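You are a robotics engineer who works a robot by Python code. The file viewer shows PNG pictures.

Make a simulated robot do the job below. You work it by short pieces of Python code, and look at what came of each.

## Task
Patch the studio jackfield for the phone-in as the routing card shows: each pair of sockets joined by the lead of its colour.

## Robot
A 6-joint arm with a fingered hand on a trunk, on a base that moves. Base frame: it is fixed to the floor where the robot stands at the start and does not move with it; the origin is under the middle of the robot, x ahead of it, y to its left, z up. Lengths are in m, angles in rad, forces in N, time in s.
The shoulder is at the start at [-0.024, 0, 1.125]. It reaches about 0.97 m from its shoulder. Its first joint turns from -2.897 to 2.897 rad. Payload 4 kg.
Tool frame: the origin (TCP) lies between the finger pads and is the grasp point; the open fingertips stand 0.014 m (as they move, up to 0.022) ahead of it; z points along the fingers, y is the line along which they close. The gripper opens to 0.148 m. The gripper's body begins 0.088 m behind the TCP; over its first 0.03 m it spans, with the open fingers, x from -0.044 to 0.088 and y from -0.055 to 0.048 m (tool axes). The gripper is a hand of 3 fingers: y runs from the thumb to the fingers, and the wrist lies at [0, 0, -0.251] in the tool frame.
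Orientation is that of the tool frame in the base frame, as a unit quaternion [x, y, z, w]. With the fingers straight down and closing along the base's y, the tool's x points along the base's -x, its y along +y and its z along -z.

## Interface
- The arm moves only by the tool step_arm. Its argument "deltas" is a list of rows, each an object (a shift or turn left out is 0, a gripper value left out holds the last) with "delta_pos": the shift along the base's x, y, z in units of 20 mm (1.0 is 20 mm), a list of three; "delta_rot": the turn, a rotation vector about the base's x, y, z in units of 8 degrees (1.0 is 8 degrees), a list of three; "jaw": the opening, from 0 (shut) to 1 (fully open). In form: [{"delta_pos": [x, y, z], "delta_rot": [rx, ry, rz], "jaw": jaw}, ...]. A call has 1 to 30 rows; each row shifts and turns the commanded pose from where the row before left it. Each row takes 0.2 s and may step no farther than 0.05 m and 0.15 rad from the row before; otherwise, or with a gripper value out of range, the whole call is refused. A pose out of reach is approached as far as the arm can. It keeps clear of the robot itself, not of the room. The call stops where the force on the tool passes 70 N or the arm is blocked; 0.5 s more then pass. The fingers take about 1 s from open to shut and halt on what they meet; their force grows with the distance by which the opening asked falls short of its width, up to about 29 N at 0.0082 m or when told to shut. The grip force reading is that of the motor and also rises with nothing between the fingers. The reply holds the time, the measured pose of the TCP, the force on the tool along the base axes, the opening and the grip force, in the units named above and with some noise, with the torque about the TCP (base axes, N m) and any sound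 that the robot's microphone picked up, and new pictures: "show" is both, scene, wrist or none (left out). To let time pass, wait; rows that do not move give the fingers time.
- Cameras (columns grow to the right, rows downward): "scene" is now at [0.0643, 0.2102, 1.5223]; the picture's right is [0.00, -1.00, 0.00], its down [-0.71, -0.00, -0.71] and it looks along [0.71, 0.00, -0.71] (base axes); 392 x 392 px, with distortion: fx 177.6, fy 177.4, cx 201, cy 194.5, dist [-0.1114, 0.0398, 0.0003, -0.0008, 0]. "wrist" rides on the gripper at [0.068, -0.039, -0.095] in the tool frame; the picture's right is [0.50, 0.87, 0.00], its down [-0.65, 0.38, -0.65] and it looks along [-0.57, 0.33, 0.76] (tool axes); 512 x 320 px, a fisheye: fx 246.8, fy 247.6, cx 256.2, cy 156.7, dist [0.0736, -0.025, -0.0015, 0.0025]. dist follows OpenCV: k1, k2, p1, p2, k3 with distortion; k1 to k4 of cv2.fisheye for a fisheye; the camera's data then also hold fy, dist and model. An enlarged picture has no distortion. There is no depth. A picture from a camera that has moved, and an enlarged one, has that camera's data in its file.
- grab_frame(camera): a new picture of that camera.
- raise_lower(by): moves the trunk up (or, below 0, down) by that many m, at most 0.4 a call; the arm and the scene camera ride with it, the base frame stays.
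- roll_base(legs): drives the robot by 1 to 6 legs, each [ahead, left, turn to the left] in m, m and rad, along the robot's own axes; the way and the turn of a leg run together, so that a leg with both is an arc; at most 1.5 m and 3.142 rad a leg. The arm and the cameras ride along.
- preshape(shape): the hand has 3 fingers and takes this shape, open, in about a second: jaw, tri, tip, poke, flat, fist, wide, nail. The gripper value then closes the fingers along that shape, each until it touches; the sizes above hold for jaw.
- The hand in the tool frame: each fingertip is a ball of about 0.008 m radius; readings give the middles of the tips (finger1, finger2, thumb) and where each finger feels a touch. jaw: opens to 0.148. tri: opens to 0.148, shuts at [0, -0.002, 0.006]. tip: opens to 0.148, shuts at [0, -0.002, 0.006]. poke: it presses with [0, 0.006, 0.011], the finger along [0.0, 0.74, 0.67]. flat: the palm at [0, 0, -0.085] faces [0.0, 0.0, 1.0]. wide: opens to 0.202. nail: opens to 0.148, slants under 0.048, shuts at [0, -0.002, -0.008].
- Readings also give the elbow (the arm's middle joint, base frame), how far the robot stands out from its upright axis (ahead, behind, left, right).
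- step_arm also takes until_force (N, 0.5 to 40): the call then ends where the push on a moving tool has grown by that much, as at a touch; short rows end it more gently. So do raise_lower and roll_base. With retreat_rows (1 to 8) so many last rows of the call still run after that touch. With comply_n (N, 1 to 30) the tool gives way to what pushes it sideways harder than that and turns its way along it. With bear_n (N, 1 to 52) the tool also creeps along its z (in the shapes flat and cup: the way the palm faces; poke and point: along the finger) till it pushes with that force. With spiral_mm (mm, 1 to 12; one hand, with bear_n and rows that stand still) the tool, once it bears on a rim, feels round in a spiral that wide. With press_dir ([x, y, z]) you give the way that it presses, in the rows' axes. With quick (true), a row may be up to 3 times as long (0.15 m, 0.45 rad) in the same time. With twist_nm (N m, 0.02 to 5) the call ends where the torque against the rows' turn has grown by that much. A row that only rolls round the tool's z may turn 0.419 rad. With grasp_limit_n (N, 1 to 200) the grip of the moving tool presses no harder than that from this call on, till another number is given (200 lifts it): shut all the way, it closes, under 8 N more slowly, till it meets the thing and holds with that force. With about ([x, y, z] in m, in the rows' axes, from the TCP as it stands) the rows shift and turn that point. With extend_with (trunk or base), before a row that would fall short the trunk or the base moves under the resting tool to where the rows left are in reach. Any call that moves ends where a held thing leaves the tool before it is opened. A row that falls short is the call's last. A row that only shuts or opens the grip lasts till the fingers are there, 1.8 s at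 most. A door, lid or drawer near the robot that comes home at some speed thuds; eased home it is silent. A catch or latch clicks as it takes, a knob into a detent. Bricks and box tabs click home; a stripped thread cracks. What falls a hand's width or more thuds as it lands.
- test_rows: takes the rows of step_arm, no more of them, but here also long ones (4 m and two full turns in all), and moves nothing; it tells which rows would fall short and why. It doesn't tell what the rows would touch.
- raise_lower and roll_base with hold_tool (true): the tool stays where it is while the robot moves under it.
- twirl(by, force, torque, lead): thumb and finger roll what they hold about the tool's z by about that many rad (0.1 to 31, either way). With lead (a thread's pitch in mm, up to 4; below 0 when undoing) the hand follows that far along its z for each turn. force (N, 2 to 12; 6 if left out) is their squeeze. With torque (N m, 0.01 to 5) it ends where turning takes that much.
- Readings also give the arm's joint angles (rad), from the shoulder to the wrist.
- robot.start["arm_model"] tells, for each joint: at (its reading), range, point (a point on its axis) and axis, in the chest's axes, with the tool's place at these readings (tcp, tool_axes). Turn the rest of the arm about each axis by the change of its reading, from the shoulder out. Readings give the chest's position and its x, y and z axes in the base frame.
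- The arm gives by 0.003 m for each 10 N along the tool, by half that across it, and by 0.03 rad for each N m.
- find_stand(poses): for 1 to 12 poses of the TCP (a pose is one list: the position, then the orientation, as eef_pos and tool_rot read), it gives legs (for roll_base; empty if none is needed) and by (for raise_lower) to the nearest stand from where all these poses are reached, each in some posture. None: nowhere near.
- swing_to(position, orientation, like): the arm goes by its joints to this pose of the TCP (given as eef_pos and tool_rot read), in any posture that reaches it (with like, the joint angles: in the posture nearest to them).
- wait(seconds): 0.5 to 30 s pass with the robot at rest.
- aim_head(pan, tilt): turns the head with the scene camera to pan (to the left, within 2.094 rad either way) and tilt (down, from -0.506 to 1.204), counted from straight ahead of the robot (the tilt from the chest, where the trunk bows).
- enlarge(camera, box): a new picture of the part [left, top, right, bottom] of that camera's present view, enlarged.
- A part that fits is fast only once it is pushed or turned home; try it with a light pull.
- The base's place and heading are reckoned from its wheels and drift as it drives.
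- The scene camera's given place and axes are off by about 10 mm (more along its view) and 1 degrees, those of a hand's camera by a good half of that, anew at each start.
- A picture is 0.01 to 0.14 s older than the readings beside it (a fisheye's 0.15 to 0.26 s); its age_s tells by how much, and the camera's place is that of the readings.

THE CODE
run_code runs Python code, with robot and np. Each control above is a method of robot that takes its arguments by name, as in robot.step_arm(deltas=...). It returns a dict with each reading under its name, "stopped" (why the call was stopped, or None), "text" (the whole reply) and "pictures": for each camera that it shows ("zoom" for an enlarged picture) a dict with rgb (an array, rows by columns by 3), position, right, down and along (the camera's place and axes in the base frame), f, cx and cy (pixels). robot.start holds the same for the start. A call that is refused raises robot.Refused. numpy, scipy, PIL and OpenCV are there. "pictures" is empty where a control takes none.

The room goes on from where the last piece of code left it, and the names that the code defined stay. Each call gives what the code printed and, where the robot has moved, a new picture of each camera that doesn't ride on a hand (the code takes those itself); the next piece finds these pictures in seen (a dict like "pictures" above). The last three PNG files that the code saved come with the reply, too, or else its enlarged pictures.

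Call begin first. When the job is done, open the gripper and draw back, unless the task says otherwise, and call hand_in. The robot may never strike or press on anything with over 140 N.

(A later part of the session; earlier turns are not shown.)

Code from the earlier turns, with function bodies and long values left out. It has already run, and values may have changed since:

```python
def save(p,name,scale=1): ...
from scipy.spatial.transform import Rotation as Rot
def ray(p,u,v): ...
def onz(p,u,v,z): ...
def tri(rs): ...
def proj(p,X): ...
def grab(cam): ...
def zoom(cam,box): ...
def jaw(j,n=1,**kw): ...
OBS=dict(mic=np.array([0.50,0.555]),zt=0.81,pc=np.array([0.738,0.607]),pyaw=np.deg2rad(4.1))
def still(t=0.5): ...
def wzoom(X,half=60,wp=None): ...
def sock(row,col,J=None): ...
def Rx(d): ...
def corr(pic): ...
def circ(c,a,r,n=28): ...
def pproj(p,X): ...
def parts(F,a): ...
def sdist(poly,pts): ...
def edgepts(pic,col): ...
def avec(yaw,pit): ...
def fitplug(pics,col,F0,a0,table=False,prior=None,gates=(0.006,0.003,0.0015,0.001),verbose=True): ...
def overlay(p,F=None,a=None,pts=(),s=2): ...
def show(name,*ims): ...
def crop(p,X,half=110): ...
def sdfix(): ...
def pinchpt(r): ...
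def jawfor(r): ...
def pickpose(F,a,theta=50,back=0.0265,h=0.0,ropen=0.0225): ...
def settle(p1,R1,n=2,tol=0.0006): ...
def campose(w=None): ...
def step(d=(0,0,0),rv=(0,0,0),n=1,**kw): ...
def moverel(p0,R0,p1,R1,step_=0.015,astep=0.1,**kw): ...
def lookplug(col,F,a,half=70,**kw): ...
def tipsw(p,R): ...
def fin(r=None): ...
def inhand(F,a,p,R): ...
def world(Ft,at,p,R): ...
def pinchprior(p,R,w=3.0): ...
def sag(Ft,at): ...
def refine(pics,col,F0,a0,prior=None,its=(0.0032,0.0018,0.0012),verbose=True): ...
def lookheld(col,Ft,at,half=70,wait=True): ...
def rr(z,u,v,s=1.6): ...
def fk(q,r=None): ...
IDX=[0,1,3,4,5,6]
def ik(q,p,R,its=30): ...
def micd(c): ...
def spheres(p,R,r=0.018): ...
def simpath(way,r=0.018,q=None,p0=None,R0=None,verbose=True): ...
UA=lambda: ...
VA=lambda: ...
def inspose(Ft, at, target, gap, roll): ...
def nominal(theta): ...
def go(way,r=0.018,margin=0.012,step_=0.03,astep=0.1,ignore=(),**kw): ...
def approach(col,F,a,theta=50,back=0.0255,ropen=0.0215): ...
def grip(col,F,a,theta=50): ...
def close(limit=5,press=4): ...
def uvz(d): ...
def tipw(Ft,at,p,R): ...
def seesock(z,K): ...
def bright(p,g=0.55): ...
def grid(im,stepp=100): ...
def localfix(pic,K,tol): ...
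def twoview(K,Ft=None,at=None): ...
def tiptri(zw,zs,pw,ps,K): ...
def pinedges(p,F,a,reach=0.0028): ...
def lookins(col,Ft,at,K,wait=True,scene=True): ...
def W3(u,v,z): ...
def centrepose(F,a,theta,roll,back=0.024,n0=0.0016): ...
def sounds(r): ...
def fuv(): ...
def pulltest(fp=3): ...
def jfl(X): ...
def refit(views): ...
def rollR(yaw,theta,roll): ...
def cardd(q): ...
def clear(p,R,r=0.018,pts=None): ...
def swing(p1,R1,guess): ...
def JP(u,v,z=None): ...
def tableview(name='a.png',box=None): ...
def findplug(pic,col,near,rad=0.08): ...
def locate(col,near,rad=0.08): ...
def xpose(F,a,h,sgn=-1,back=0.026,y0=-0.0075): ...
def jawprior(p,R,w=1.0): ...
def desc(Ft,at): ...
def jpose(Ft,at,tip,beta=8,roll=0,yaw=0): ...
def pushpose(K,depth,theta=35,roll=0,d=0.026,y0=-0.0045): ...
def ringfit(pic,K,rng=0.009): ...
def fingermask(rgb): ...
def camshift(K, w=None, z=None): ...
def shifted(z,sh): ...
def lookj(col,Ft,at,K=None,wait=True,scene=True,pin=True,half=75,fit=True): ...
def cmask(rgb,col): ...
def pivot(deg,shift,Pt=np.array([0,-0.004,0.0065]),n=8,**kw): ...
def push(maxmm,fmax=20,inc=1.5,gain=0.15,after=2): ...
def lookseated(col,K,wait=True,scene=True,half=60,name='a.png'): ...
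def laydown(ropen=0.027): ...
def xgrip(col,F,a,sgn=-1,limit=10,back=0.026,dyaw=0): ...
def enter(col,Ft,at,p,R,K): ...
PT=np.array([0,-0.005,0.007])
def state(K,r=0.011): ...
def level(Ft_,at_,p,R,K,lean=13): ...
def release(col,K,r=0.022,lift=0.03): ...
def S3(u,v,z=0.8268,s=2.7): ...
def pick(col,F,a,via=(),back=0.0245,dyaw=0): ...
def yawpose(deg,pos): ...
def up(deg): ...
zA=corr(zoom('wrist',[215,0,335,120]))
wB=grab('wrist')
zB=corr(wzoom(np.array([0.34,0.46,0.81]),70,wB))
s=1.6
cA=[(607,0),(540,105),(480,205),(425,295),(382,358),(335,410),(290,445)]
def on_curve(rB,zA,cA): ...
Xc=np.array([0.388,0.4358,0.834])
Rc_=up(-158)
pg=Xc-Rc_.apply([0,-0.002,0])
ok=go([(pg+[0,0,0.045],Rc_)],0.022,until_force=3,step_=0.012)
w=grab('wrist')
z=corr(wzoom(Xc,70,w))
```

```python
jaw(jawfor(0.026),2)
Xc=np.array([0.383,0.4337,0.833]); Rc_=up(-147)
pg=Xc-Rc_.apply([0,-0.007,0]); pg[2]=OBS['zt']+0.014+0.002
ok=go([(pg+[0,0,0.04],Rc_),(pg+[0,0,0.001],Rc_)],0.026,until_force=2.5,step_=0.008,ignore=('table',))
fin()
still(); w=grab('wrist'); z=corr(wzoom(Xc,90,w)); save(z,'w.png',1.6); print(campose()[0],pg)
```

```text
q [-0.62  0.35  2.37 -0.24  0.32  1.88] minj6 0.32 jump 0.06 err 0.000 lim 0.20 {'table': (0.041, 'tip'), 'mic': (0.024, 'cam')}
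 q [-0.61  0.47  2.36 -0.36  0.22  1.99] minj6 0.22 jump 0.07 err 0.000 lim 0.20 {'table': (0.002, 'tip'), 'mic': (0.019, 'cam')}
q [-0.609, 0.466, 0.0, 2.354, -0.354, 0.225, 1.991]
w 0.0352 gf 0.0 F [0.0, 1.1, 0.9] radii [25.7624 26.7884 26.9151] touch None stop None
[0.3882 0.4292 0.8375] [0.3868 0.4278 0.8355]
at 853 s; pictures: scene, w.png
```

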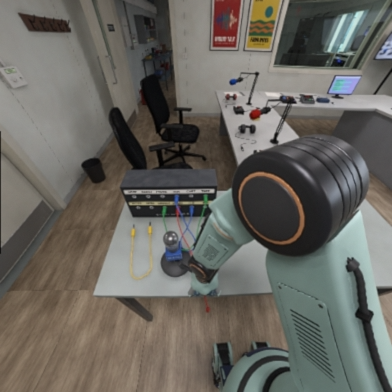

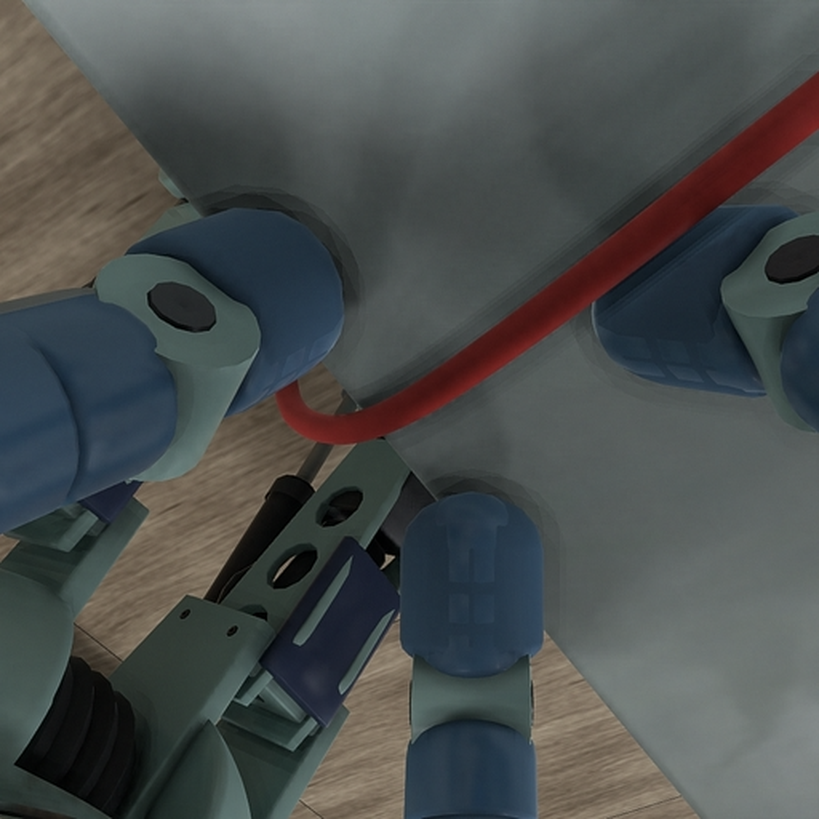

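```python
step((0,0,-0.002),n=2,until_force=2)
jaw(0.0,5,grasp_limit_n=5); fin()
still(); w=grab('wrist'); z1=corr(wzoom(Xc,90,w))
step((0.004,-0.002,0.03),n=5,until_force=3); fin()
still(); w=grab('wrist'); z2=corr(wzoom(Xc+[0,0,0.03],90,w))
show('a.png',overlay(bright(z1,0.7),s=1.6),overlay(bright(z2,0.7),s=1.6))
```

```text
w 0.0 gf 4.5 F [-0.23, -0.05, 0.86] radii [7.3817 7.5073 9.2266] touch [None, [-0.0071, 0.0014, 0.0164], None] stop None
w 0.0 gf 5.3 F [0.2, 0.7, -0.6] radii [7.3817 8.7115 9.2266] touch None stop None
at 859 s; pictures: scene, a.png
```

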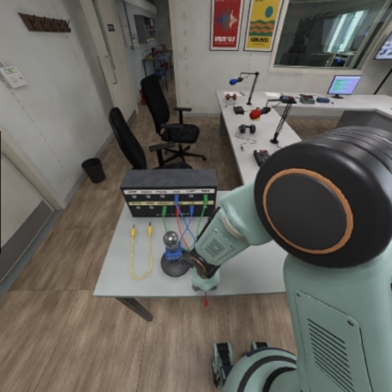

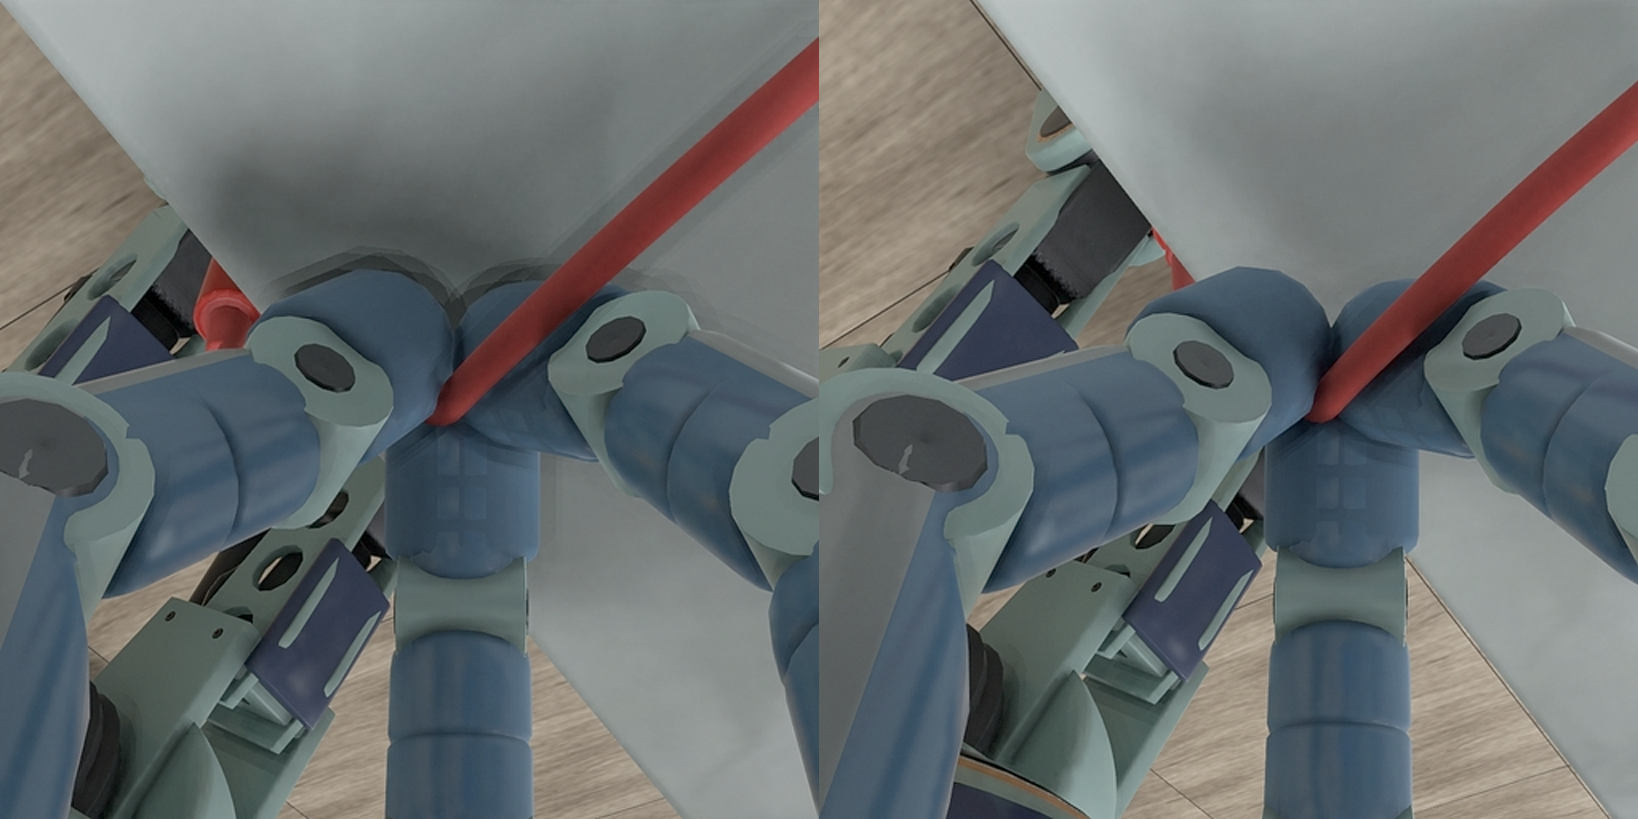

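```python
ok=go([(np.array([0.385,0.415,0.94]),up(-147)),(np.array([0.39,0.395,1.01]),up(-142))],0.008,until_force=3,step_=0.012); fin()
z=tableview('t.png',[140,190,270,330])
w=grab('wrist'); save(w,'w.png',2)
```

```text
q [-0.6   0.16  2.38 -0.16  0.51  1.78] minj6 0.36 jump 0.08 err 0.000 lim 0.19 {'table': (0.056, 'tip'), 'mic': (0.033, 'cam')}
 q [-0.56 -0.03  2.33 -0.11  0.73  1.59] minj6 0.58 jump 0.08 err 0.000 lim 0.20 {'mic': (0.063, 'cam')}
STOPPED stopped in row 3: the force on the tool changed by as much as was asked; the commanded pose now lies on the row's line, as far along as the tool got [4.1, 2.2, -1.3]
w 0.0 gf 4.8 F [4.1, 2.2, -1.3] radii [7.6217 8.7115 9.2266] touch None stop stopped in row 3: the force on the tool changed by as much as was asked; the commanded pose now lies on the row's line, as far along as the tool got
at 866 s; pictures: scene, t.png, w.png
```

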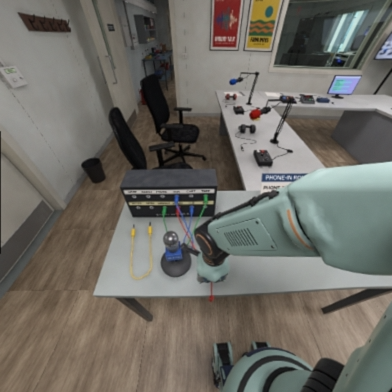

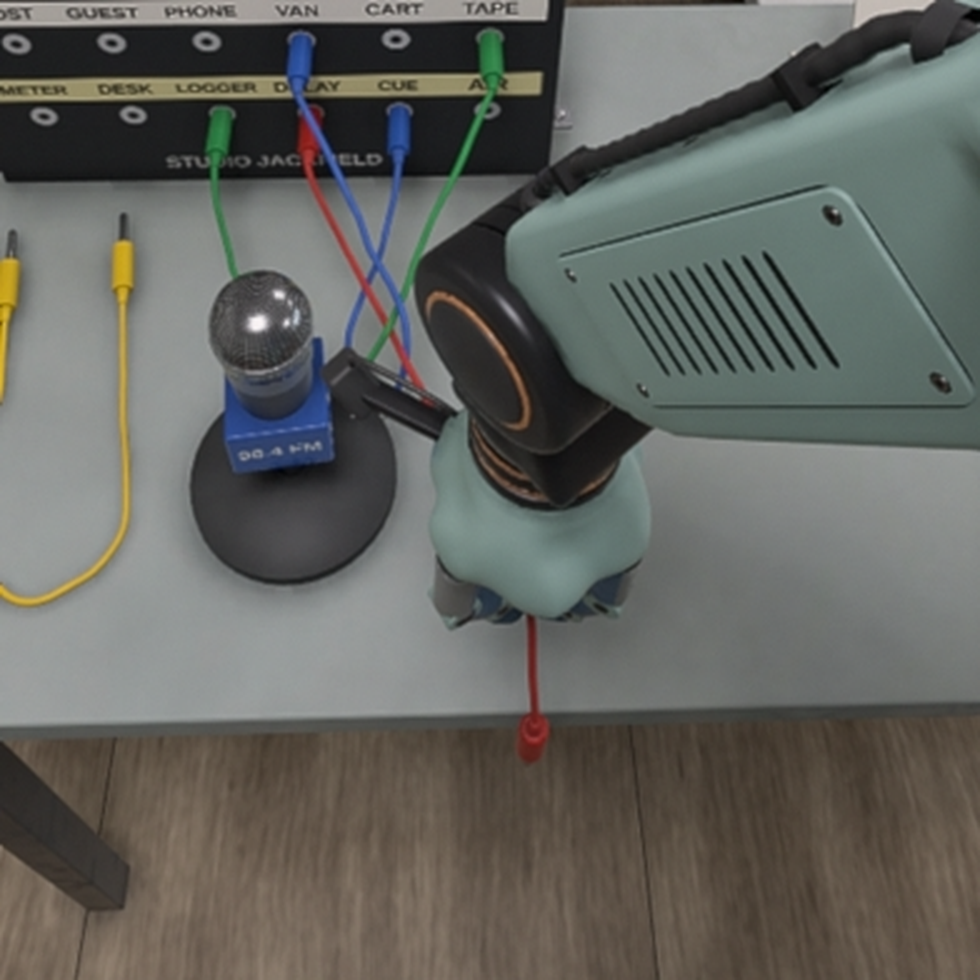

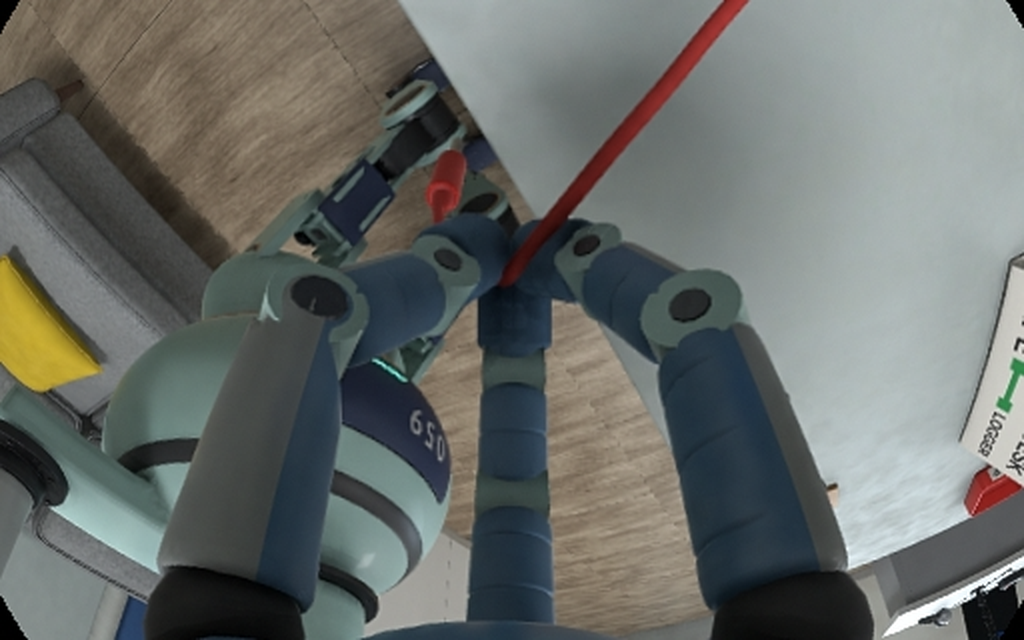

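```python
RD=sock(0,4)-UA()*0.052
p,R=campose(); print(p,np.linalg.norm(p-RD))
way=[(np.array([0.405,0.42,0.98]),up(-145)),(np.array([0.425,0.415,1.012]),up(-140)),(np.array([0.47,0.375,1.015]),up(-125))]
print([np.linalg.norm(w_[0]-RD).round(3) for w_ in way])
ok=go(way[:1],0.008,step_=0.008); fin()
ok=go(way[1:],0.008,until_force=2.5,step_=0.010); fin()
z=tableview('t.png',[140,190,270,330])
w=grab('wrist'); save(w,'w.png',2)
```

```text
[0.3881 0.4086 0.9611] 0.33383336263420466
[np.float64(0.318), np.float64(0.314), np.float64(0.302)]
 q [-0.59  0.1   2.29 -0.12  0.65  1.69] minj6 0.61 jump 0.04 err 0.000 lim 0.24 {'mic': (0.057, 'cam')}
q [-0.59, 0.094, 0.0, 2.285, -0.117, 0.658, 1.691]
w 0.0 gf 4.7 F [0.0, 0.4, -0.9] radii [7.4411 8.7115 9.2266] touch None stop None
 q [-0.55  0.06  2.21 -0.1   0.76  1.54] minj6 0.70 jump 0.08 err 0.000 lim 0.31 {'mic': (0.067, 'cam')}
 q [-0.39  0.09  2.14 -0.07  0.79  1.1 ] minj6 0.77 jump 0.11 err 0.000 lim 0.37 {}
q [-0.396, 0.089, 0.0, 2.136, -0.079, 0.798, 1.108]
w 0.0 gf 4.9 F [0.3, 0.6, 0.2] radii [7.4411 8.7115 9.2266] touch None stop None
at 873 s; pictures: scene, t.png, w.png
```

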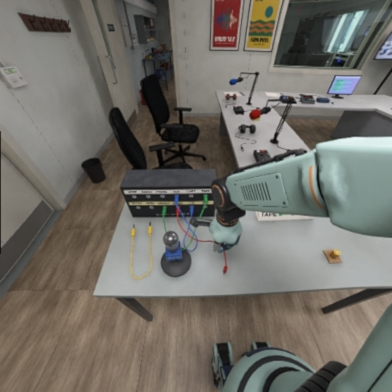

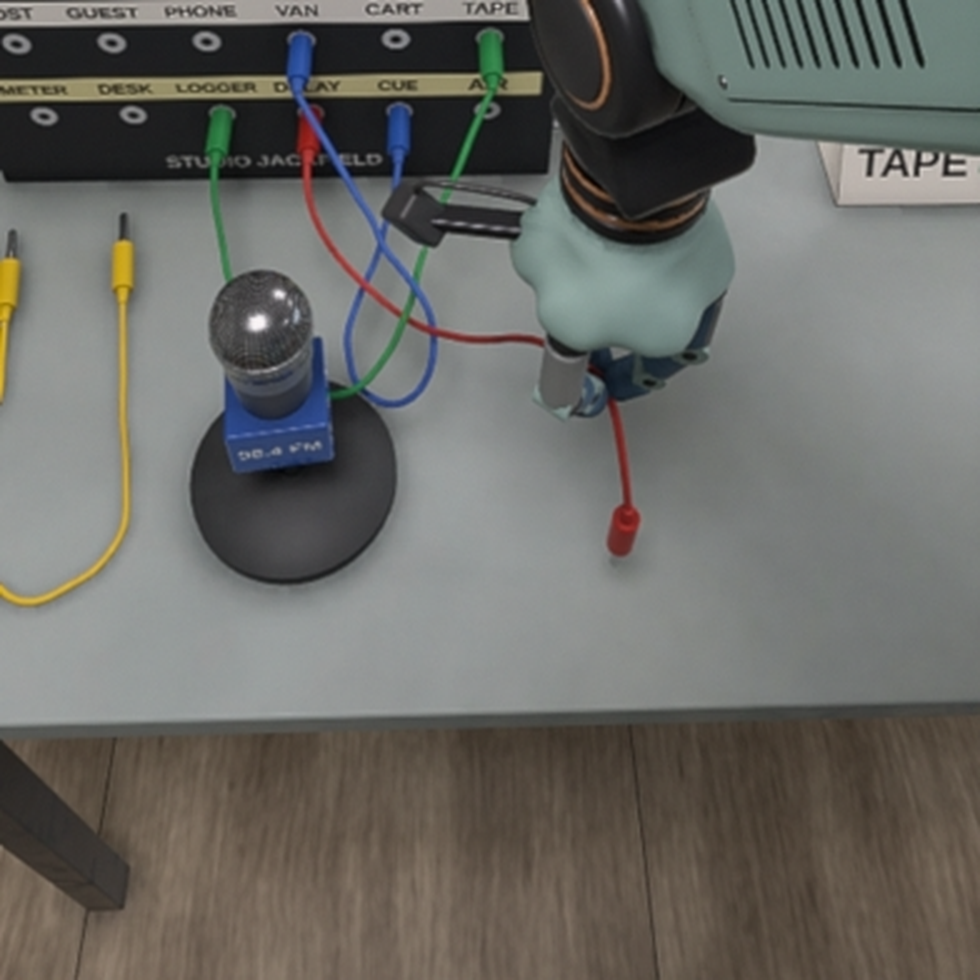

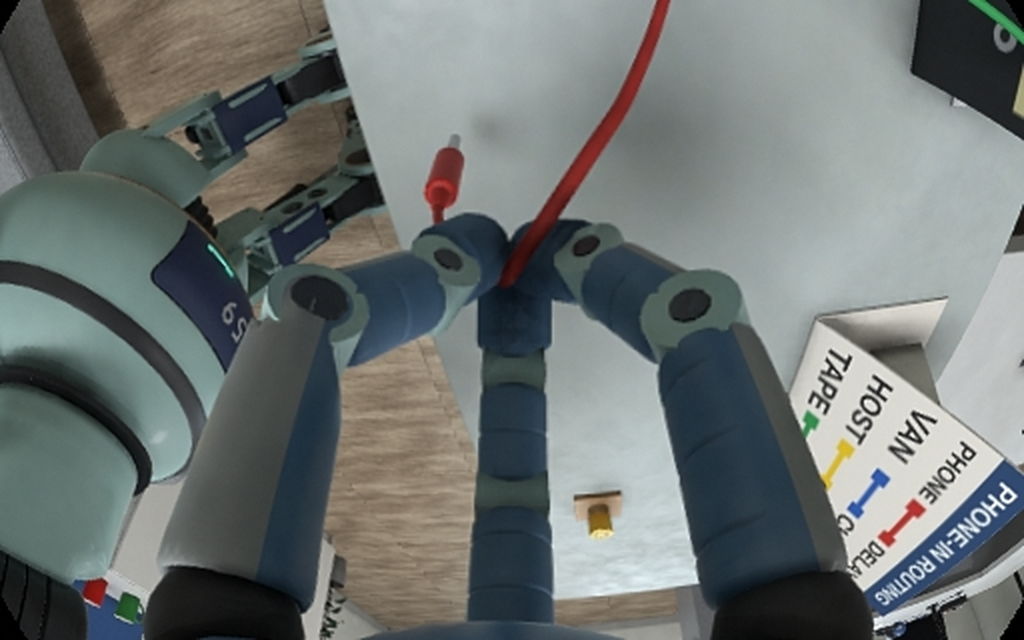

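```python
way=[(np.array([0.525,0.315,0.995]),up(-115)),(np.array([0.525,0.315,0.975]),up(-115))]
print([np.linalg.norm(w_[0]-RD).round(3) for w_ in way])
ok=go(way,0.008,until_force=2.5,step_=0.010); fin(); still()
w1=grab('wrist')
ok=go([(np.array([0.535,0.345,0.945]),up(-115)),(np.array([0.545,0.37,0.90]),up(-115))],0.008,until_force=2.5,step_=0.008); fin(); still()
z=tableview('t.png',[160,190,290,330])
w=grab('wrist'); show('w.png',overlay(w1,s=1.5),overlay(w,s=1.5))
```

```text
[np.float64(0.305), np.float64(0.299)]
 q [-0.19  0.19  2.06 -0.04  0.76  0.7 ] minj6 0.76 jump 0.10 err 0.000 lim 0.44 {}
 q [-0.19  0.23  2.08 -0.04  0.71  0.71] minj6 0.71 jump 0.03 err 0.000 lim 0.49 {}
q [-0.194, 0.222, 0.0, 2.077, -0.038, 0.705, 0.698]
w 0.0 gf 5.0 F [0.0, 0.0, -0.2] radii [7.4411 8.7115 9.2266] touch None stop None
 q [-0.25  0.32  2.04 -0.05  0.66  0.78] minj6 0.66 jump 0.05 err 0.000 lim 0.50 {}
 q [-0.3   0.45  1.99 -0.07  0.58  0.84] minj6 0.58 jump 0.06 err 0.000 lim 0.55 {'table': (0.066, 'tip'), 'mic': (0.053, 'cam')}
q [-0.297, 0.447, 0.0, 1.981, -0.066, 0.588, 0.827]
w 0.0 gf 4.9 F [-0.2, 0.5, -0.2] radii [7.4411 8.7115 9.2266] touch None stop None
at 884 s; pictures: scene, t.png, w.png
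```

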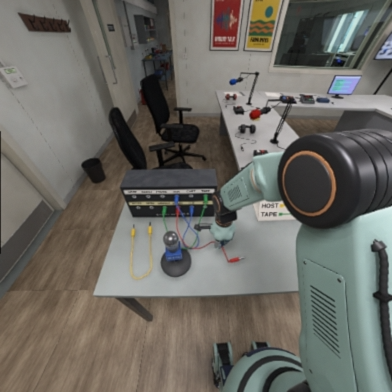

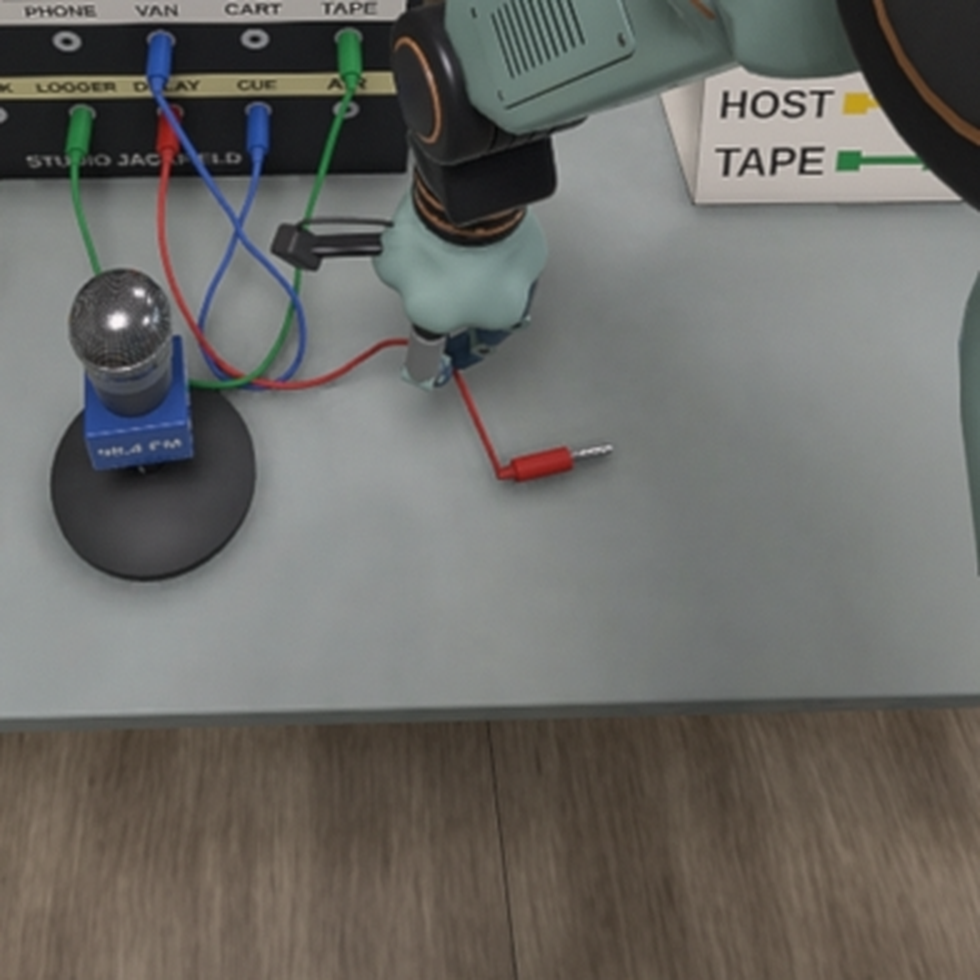

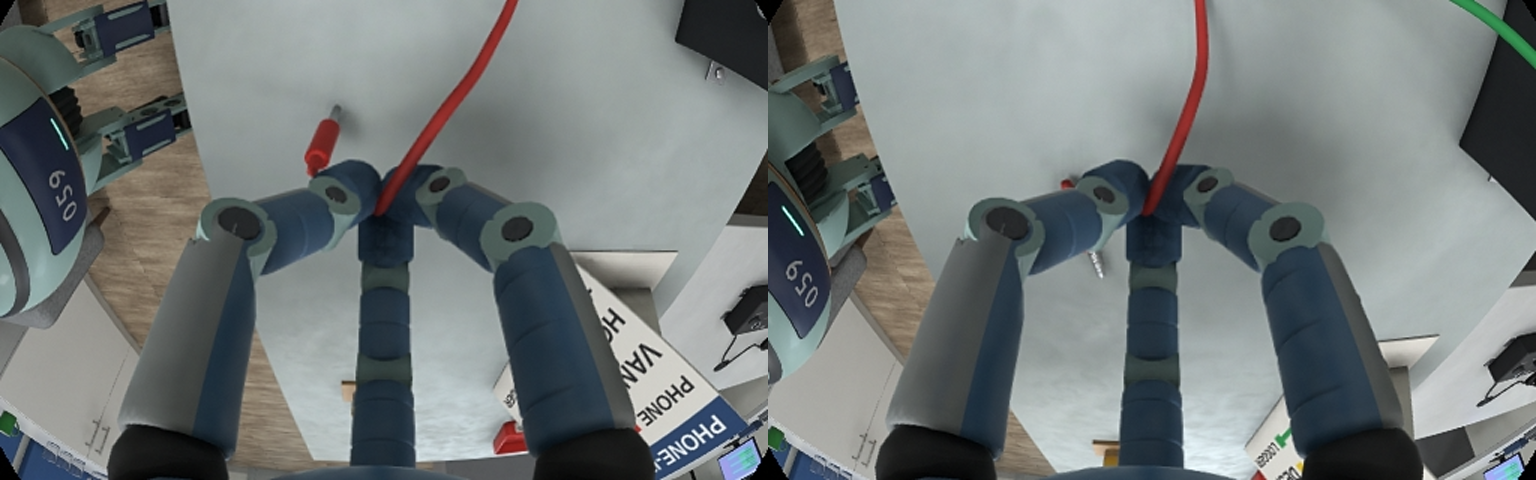

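```python
ok=go([(np.array([0.53,0.395,0.845]),up(-115))],0.008,until_force=2.5,step_=0.008,ignore=('table',)); fin()
for j in (0.04,0.08,0.14,0.2): jaw(j,2)
ok=go([(np.array([0.53,0.385,0.93]),up(-115))],0.022,until_force=2.5,step_=0.012,ignore=('table',)); still()
z=tableview('t.png',[160,190,290,330])
w=grab('wrist'); save(w,'w.png',2)
```

```text
q [-0.36  0.56  2.01 -0.11  0.45  0.93] minj6 0.45 jump 0.06 err 0.000 lim 0.56 {'table': (0.01, 'tip'), 'mic': (0.012, 'cam')}
q [-0.361, 0.562, 0.0, 2.002, -0.12, 0.463, 0.953]
w 0.0 gf 5.1 F [-0.1, 0.2, 0.7] radii [7.4887 8.7115 9.2266] touch None stop None
 q [-0.34  0.37  2.01 -0.08  0.63  0.89] minj6 0.50 jump 0.05 err 0.000 lim 0.55 {'table': (0.032, 'tip'), 'mic': (0.022, 'cam')}
q [-0.347, 0.367, 0.0, 2.011, -0.086, 0.646, 0.899]
at 896 s; pictures: scene, t.png, w.png
```

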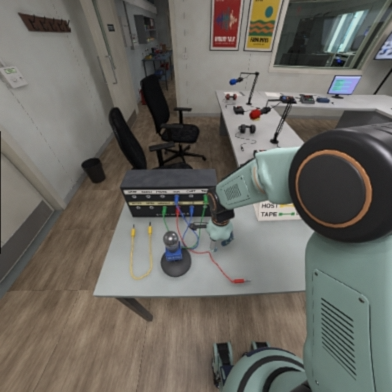

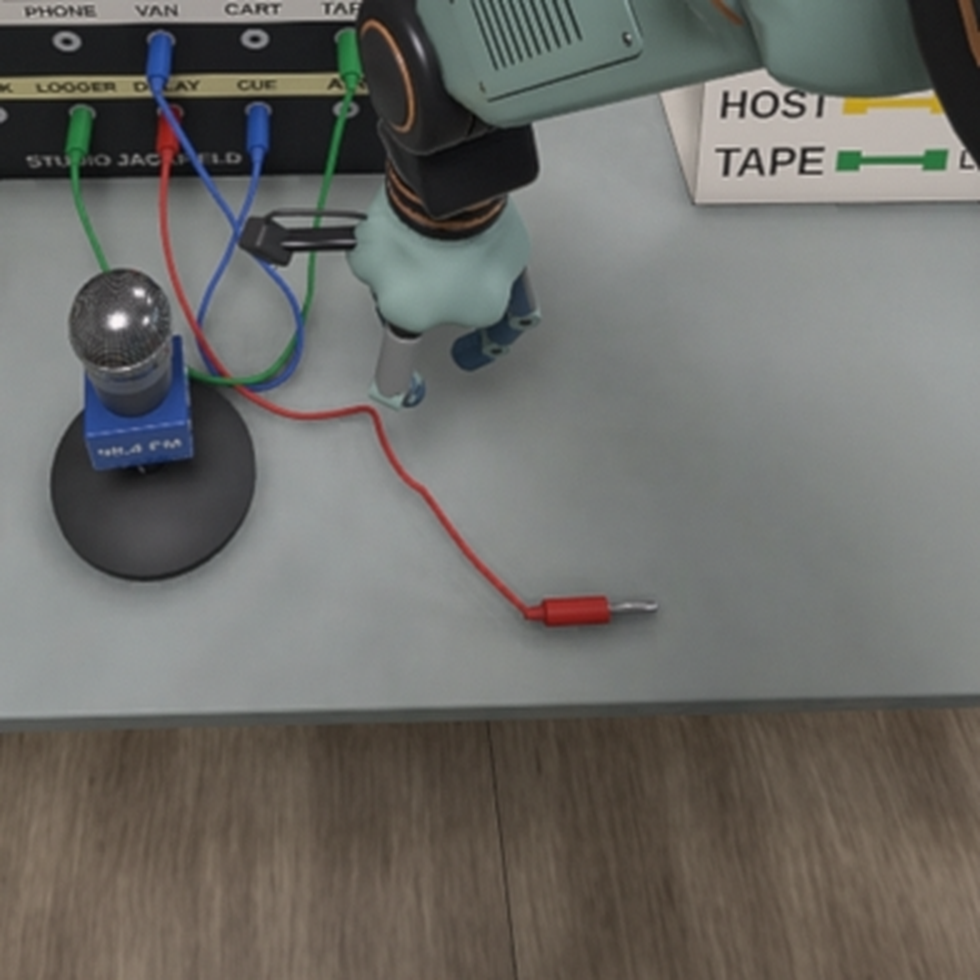

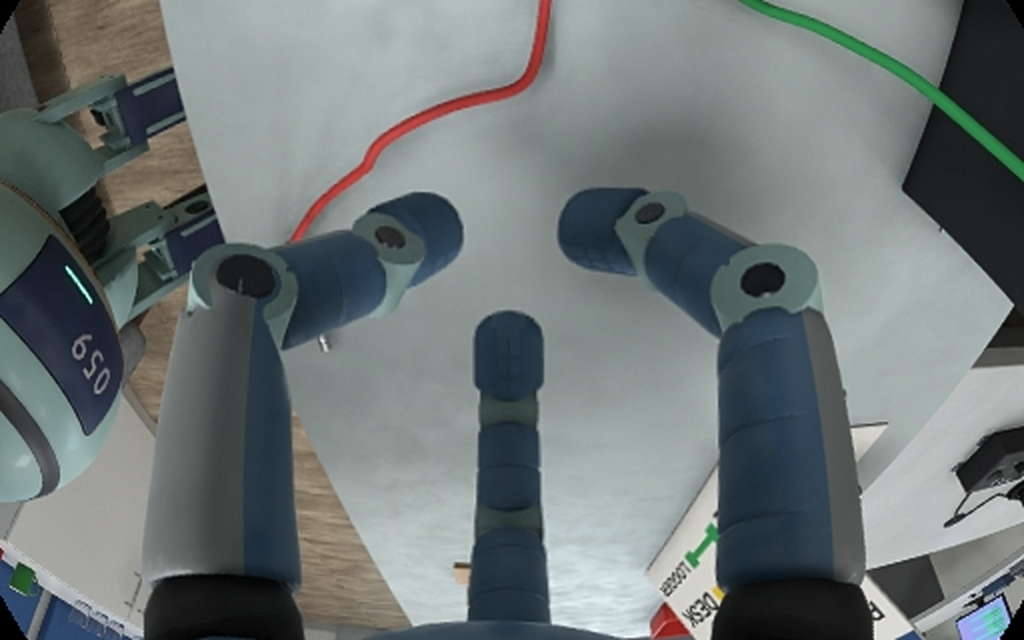

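```python
Fr=onz(z,608/2.5,609/2.5,0.8268); Rr=onz(z,543/2.5,612/2.5,0.8268); ar=(Fr-Rr)/np.linalg.norm(Fr-Rr); print(Fr,np.rad2deg(np.arctan2(ar[1],ar[0])))
res=pick('red',Fr,ar,back=0.0255)
print(res)
```

```text
[0.4338 0.2794 0.8268] -84.74233340905761
 q [-0.22  0.23  2.39 -0.07  0.4   0.25] minj6 0.40 jump 0.09 err 0.000 lim 0.18 {'table': (0.074, 'tip'), 'mic': (0.044, 'cam')}
q [-0.22, 0.223, 0.0, 2.381, -0.066, 0.403, 0.236]
[(array([0.4249, 0.2752, 0.8268]), np.float64(-83.9))]
fit F [0.4246 0.2744 0.8268] yaw -84.7 pitch 0.0 n [235] rms 0.12 mm
 q [-0.21  0.35  2.42 -0.11  0.25  0.27] minj6 0.25 jump 0.08 err 0.000 lim 0.15 {'table': (0.029, 'tip')}
q [-0.218, 0.344, 0.0, 2.429, -0.152, 0.239, 0.321]
fit F [0.4245 0.2756 0.8268] yaw -84.5 pitch 0.0 n [226] rms 0.16 mm
move [ 1.1  1.4 -8.6]
fit F [0.4255 0.2757 0.8268] yaw -84.6 pitch 0.0 n [229] rms 0.18 mm
move [  1.1  -0.4 -12.5]
w 0.0394 gf 0.0 F [0.5, -0.2, 0.9] radii [27.5283 27.5427 27.6007] touch [[0.0248, 0.0108, 0.0153], None, None] stop stopped in row 10: the force on the tool changed by as much as was asked; the commanded pose now lies on the row's line, as far along as the tool got
tip height 0.0015881960219625846
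w 0.0156 gf 4.8 F [0.22, 0.28, 1.26] radii [14.7122 14.1174 15.9028] touch [[0.009, 0.0042, 0.0069], [-0.0106, 0.0018, 0.005], [-0.001, -0.0121, 0.0078]] stop None
w 0.0154 gf 6.5 F [-0.26, 0.04, 0.53] radii [13.159  13.7    15.9028] touch [[0.0074, 0.0042, 0.0057], [-0.0081, 0.0033, 0.005], [-0.0008, -0.0115, 0.0061]] stop None
w 0.0155 gf 7.2 F [0.3, -0.2, 0.9] radii [13.159  13.7    15.9028] touch [[0.0079, 0.0043, 0.0054], [-0.0082, 0.0036, 0.0064], [-0.0012, -0.0116, 0.006]] stop None
in hand F [-28.3  -9.4   9.2] theta 3.6 yawdev -11.3 d 27.8
refined F [0.4217 0.2728 0.8523] yaw -96.6 pitch -3.4 [(214, 0.1), (55, 0.26)]
in hand F [-28.4  -9.6   9.1] theta 3.2 yawdev -11.7 d 27.9
w 0.0155 gf 7.3 F [0.13, 0.03, -0.15] radii [13.159  13.7    15.9028] touch [[0.0083, 0.004, 0.0062], [-0.0081, 0.0031, 0.006], [-0.0009, -0.0109, 0.0056]] stop None
(array([-0.0284, -0.0096,  0.0091]), array([-0.9776, -0.2034,  0.0545]))
at 910 s; pictures: scene, a.png
```

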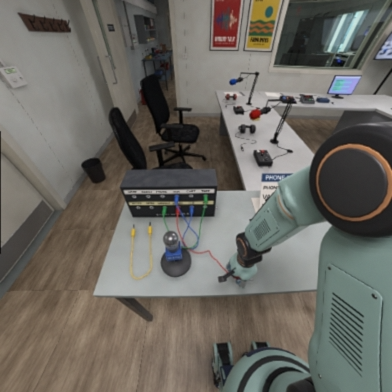

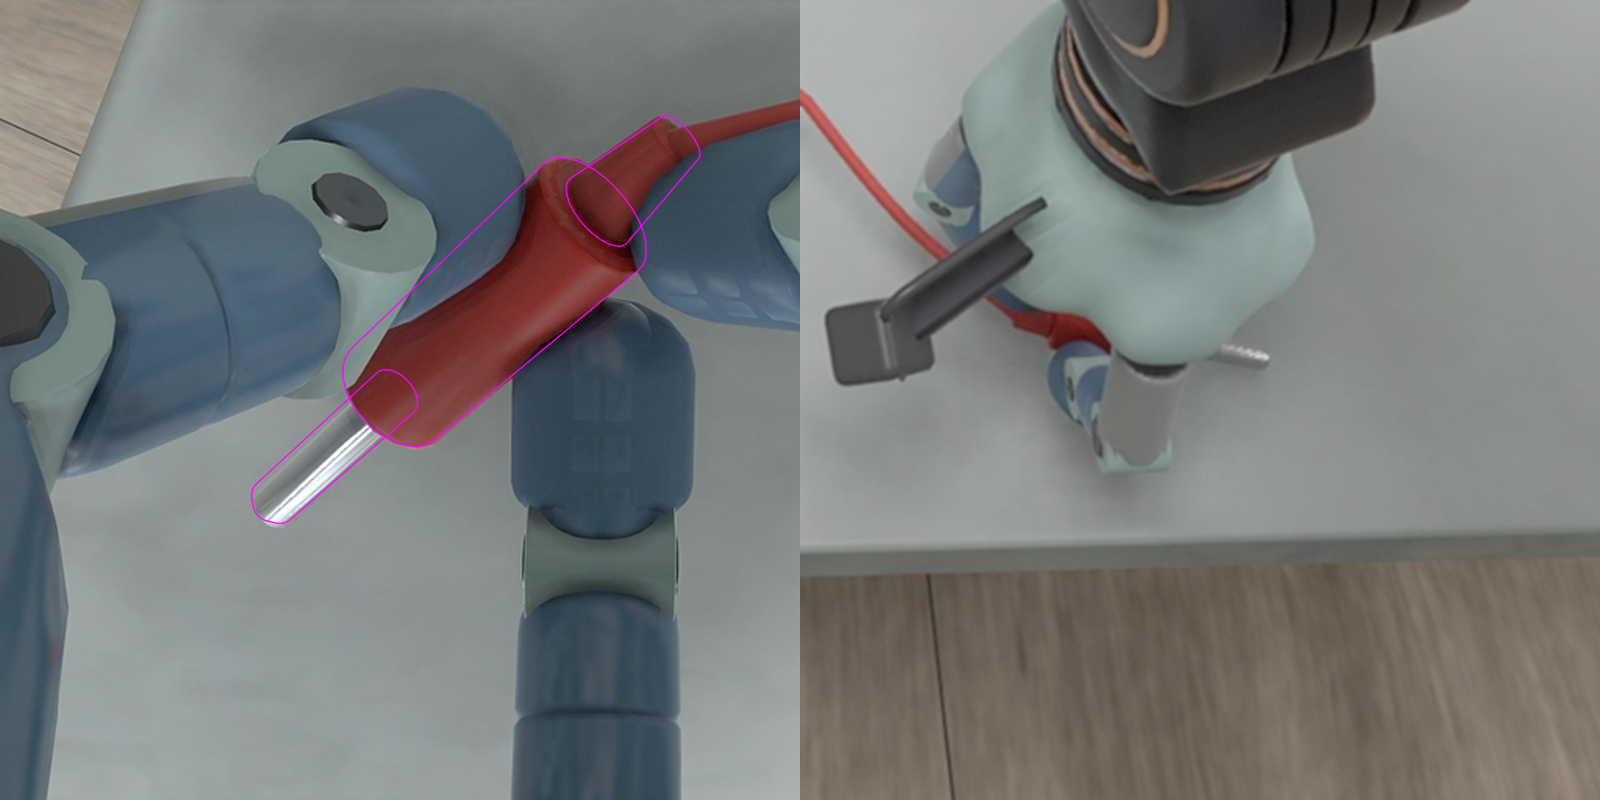

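```python
Ft,at=res; K=(1,3)
pj,Rj=jpose(Ft,at,sock(*K)+W3(-12,0,0),beta=8)
p,R=campose()
w1=yawpose(-75,(0.49,0.27,0.94)); w2=yawpose(-40,(0.58,0.35,1.02)); w3=jpose(Ft,at,sock(*K)+W3(-45,-90,70),beta=8,yaw=-10); w3b=jpose(Ft,at,sock(*K)+W3(-30,0,60),beta=8); w4=jpose(Ft,at,sock(*K)+W3(-22,0,20),beta=8)
way=[w1,w2,w3,w3b,w4,(pj,Rj)]
ok,c,q=simpath(way,0.012,p0=p,R0=R); print(ok,c)
for lean in (25,31,34):
  for uu in (-52,-45,-30):
    l0=np.rad2deg(np.arcsin(Rj.apply([0,0,1])@UA())); R1=Rot.from_rotvec(-VA()*np.deg2rad(lean-l0))*Rj; p1=sock(*K)+W3(uu,0,0)-R1.apply(PT)
    q1,e,pts=ik(q,p1,R1); print(lean,uu,q1[IDX].round(2),{k:v for k,v in clear(p1,R1,0.011,pts).items() if k in('box','mic')})
```

```text
q [-0.3   0.2   2.24 -0.17  0.58 -0.04] minj6 0.29 jump 0.05 err 0.000 lim 0.16 {'table': (0.039, 'tip')}
 q [-0.39  0.2   1.94 -0.13  0.86 -0.63] minj6 0.61 jump 0.06 err 0.000 lim 0.35 {}
 q [-0.6   0.5   1.42 -0.25  0.98 -0.9 ] minj6 0.87 jump 0.07 err 0.000 lim 0.68 {'box': (0.072, 'kn'), 'mic': (0.048, 'kn')}
 q [-0.68  0.66  1.17 -0.23  1.06 -1.02] minj6 0.99 jump 0.07 err 0.000 lim 0.95 {'box': (0.06, 'kn'), 'mic': (0.07, 'kn')}
 q [-0.67  0.72  1.19 -0.24  0.99 -1.01] minj6 0.99 jump 0.04 err 0.000 lim 0.99 {'box': (0.04, 'kn'), 'mic': (0.055, 'cam')}
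 q [-0.66  0.77  1.16 -0.24  0.97 -1.02] minj6 0.97 jump 0.02 err 0.000 lim 1.03 {'box': (0.03, 'kn'), 'mic': (0.05, 'cam')}
True {'table': (0.039, 'tip'), 'box': (0.03, 'kn'), 'mic': (0.048, 'kn'), 'card': (0.26, 'kn'), 'cap': (0.379, 'kn')}
25 -52 [-0.7   0.69  1.34 -0.54  0.72 -0.75] {'box': (0.024, 'kn'), 'mic': (0.04, 'cam')}
25 -45 [-0.69  0.71  1.32 -0.53  0.73 -0.77] {'box': (0.017, 'kn'), 'mic': (0.047, 'cam')}
25 -30 [-0.68  0.74  1.25 -0.51  0.75 -0.81] {'box': (0.002, 'kn'), 'mic': (0.06, 'cam')}
31 -52 [-0.72  0.67  1.44 -0.76  0.63 -0.53] {'box': (0.03, 'kn'), 'mic': (0.029, 'cam')}
31 -45 [-0.72  0.68  1.42 -0.75  0.64 -0.55] {'box': (0.023, 'kn'), 'mic': (0.036, 'cam')}
31 -30 [-0.7   0.71  1.36 -0.71  0.65 -0.61] {'box': (0.008, 'kn'), 'mic': (0.05, 'cam')}
34 -52 [-0.73  0.66  1.49 -0.89  0.6  -0.4 ] {'box': (0.032, 'kn'), 'mic': (0.025, 'cam')}
34 -45 [-0.73  0.67  1.46 -0.87  0.61 -0.43] {'box': (0.025, 'kn'), 'mic': (0.031, 'cam')}
34 -30 [-0.71  0.7   1.41 -0.83  0.61 -0.48] {'box': (0.01, 'kn'), 'mic': (0.045, 'cam')}
at 910 s; pictures: none, as the robot has not moved
```

```python
ok=go(way[:4],0.012,step_=0.02,astep=0.08,until_force=3); print(ok); fin()
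tableview('t.png',[130,170,250,290])
```

```text
q [-0.3   0.2   2.24 -0.17  0.58 -0.04] minj6 0.29 jump 0.05 err 0.000 lim 0.16 {'table': (0.039, 'tip')}
 q [-0.39  0.2   1.94 -0.13  0.86 -0.63] minj6 0.61 jump 0.06 err 0.000 lim 0.35 {}
 q [-0.6   0.5   1.42 -0.25  0.98 -0.9 ] minj6 0.87 jump 0.07 err 0.000 lim 0.68 {'box': (0.072, 'kn'), 'mic': (0.048, 'kn')}
 q [-0.68  0.66  1.17 -0.23  1.06 -1.02] minj6 0.99 jump 0.07 err 0.000 lim 0.95 {'box': (0.06, 'kn'), 'mic': (0.07, 'kn')}
q [-0.686, 0.663, 0.0, 1.168, -0.234, 1.065, -1.018]
True
w 0.0156 gf 6.5 F [0.5, 0.0, -0.8] radii [13.159  11.6846 15.9028] touch [[0.0067, 0.0042, 0.0062], [-0.0079, 0.0026, 0.0062], [-0.0012, -0.0107, 0.0062]] stop None
at 931 s; pictures: scene, t.png
```

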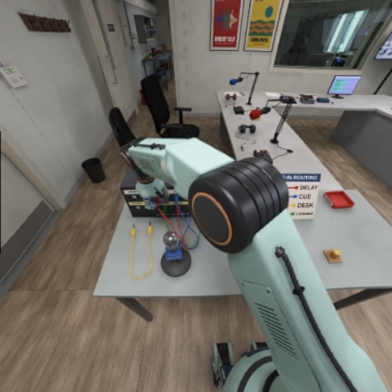

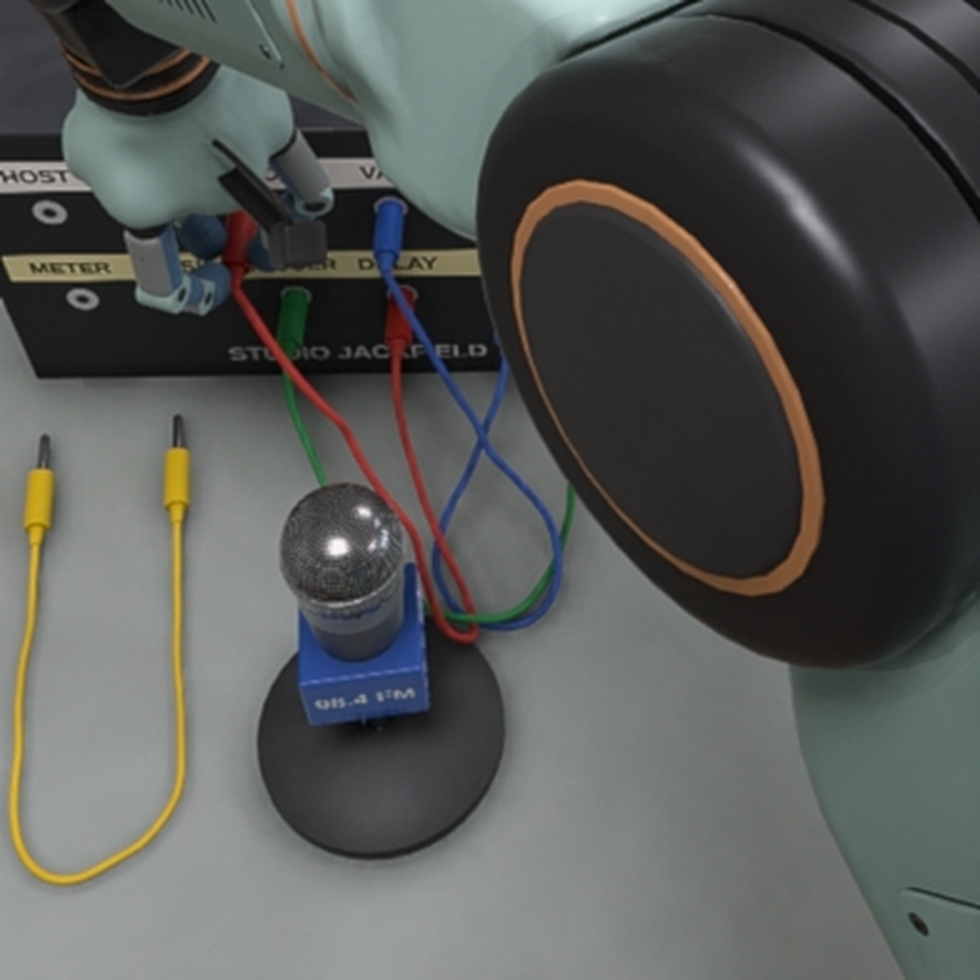

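```python
ok=go(way[4:],0.012,step_=0.012,astep=0.06,until_force=3); print(ok); fin()
Ft,at,z,p,R=lookj('red',Ft,at,K)
```

```text
q [-0.67  0.72  1.19 -0.24  0.99 -1.01] minj6 0.99 jump 0.04 err 0.000 lim 0.98 {'box': (0.04, 'kn'), 'mic': (0.055, 'cam')}
 q [-0.66  0.77  1.16 -0.24  0.97 -1.02] minj6 0.97 jump 0.02 err 0.000 lim 1.03 {'box': (0.03, 'kn'), 'mic': (0.05, 'cam')}
q [-0.66, 0.759, 0.0, 1.162, -0.241, 0.97, -1.021]
True
w 0.0156 gf 7.4 F [0.9, 0.9, 0.2] radii [13.159  11.6846 15.9028] touch [[0.0072, 0.0038, 0.0061], [-0.0081, 0.0033, 0.0081], [-0.0008, -0.0101, 0.0066]] stop None
cam shift [ 2.8 -0.2  0.7] [((1, 3), 3754), ((1, 1), 4273), ((1, 5), 4260)] [0.1 0.2 0.1]
refined F [0.687  0.6248 0.9689] yaw 4.9 pitch 5.0 [(180, 0.11), (54, 0.15)]
in hand F [-28.7  -9.3  10.6] theta 6.3 yawdev -10.5 d 28.5
TIP-sock uvz [-10.5   1.   -1.5] front [-39.9   0.3  -4. ] axis [0.9959 0.0249 0.0864]
at 935 s; pictures: scene, a.png
```

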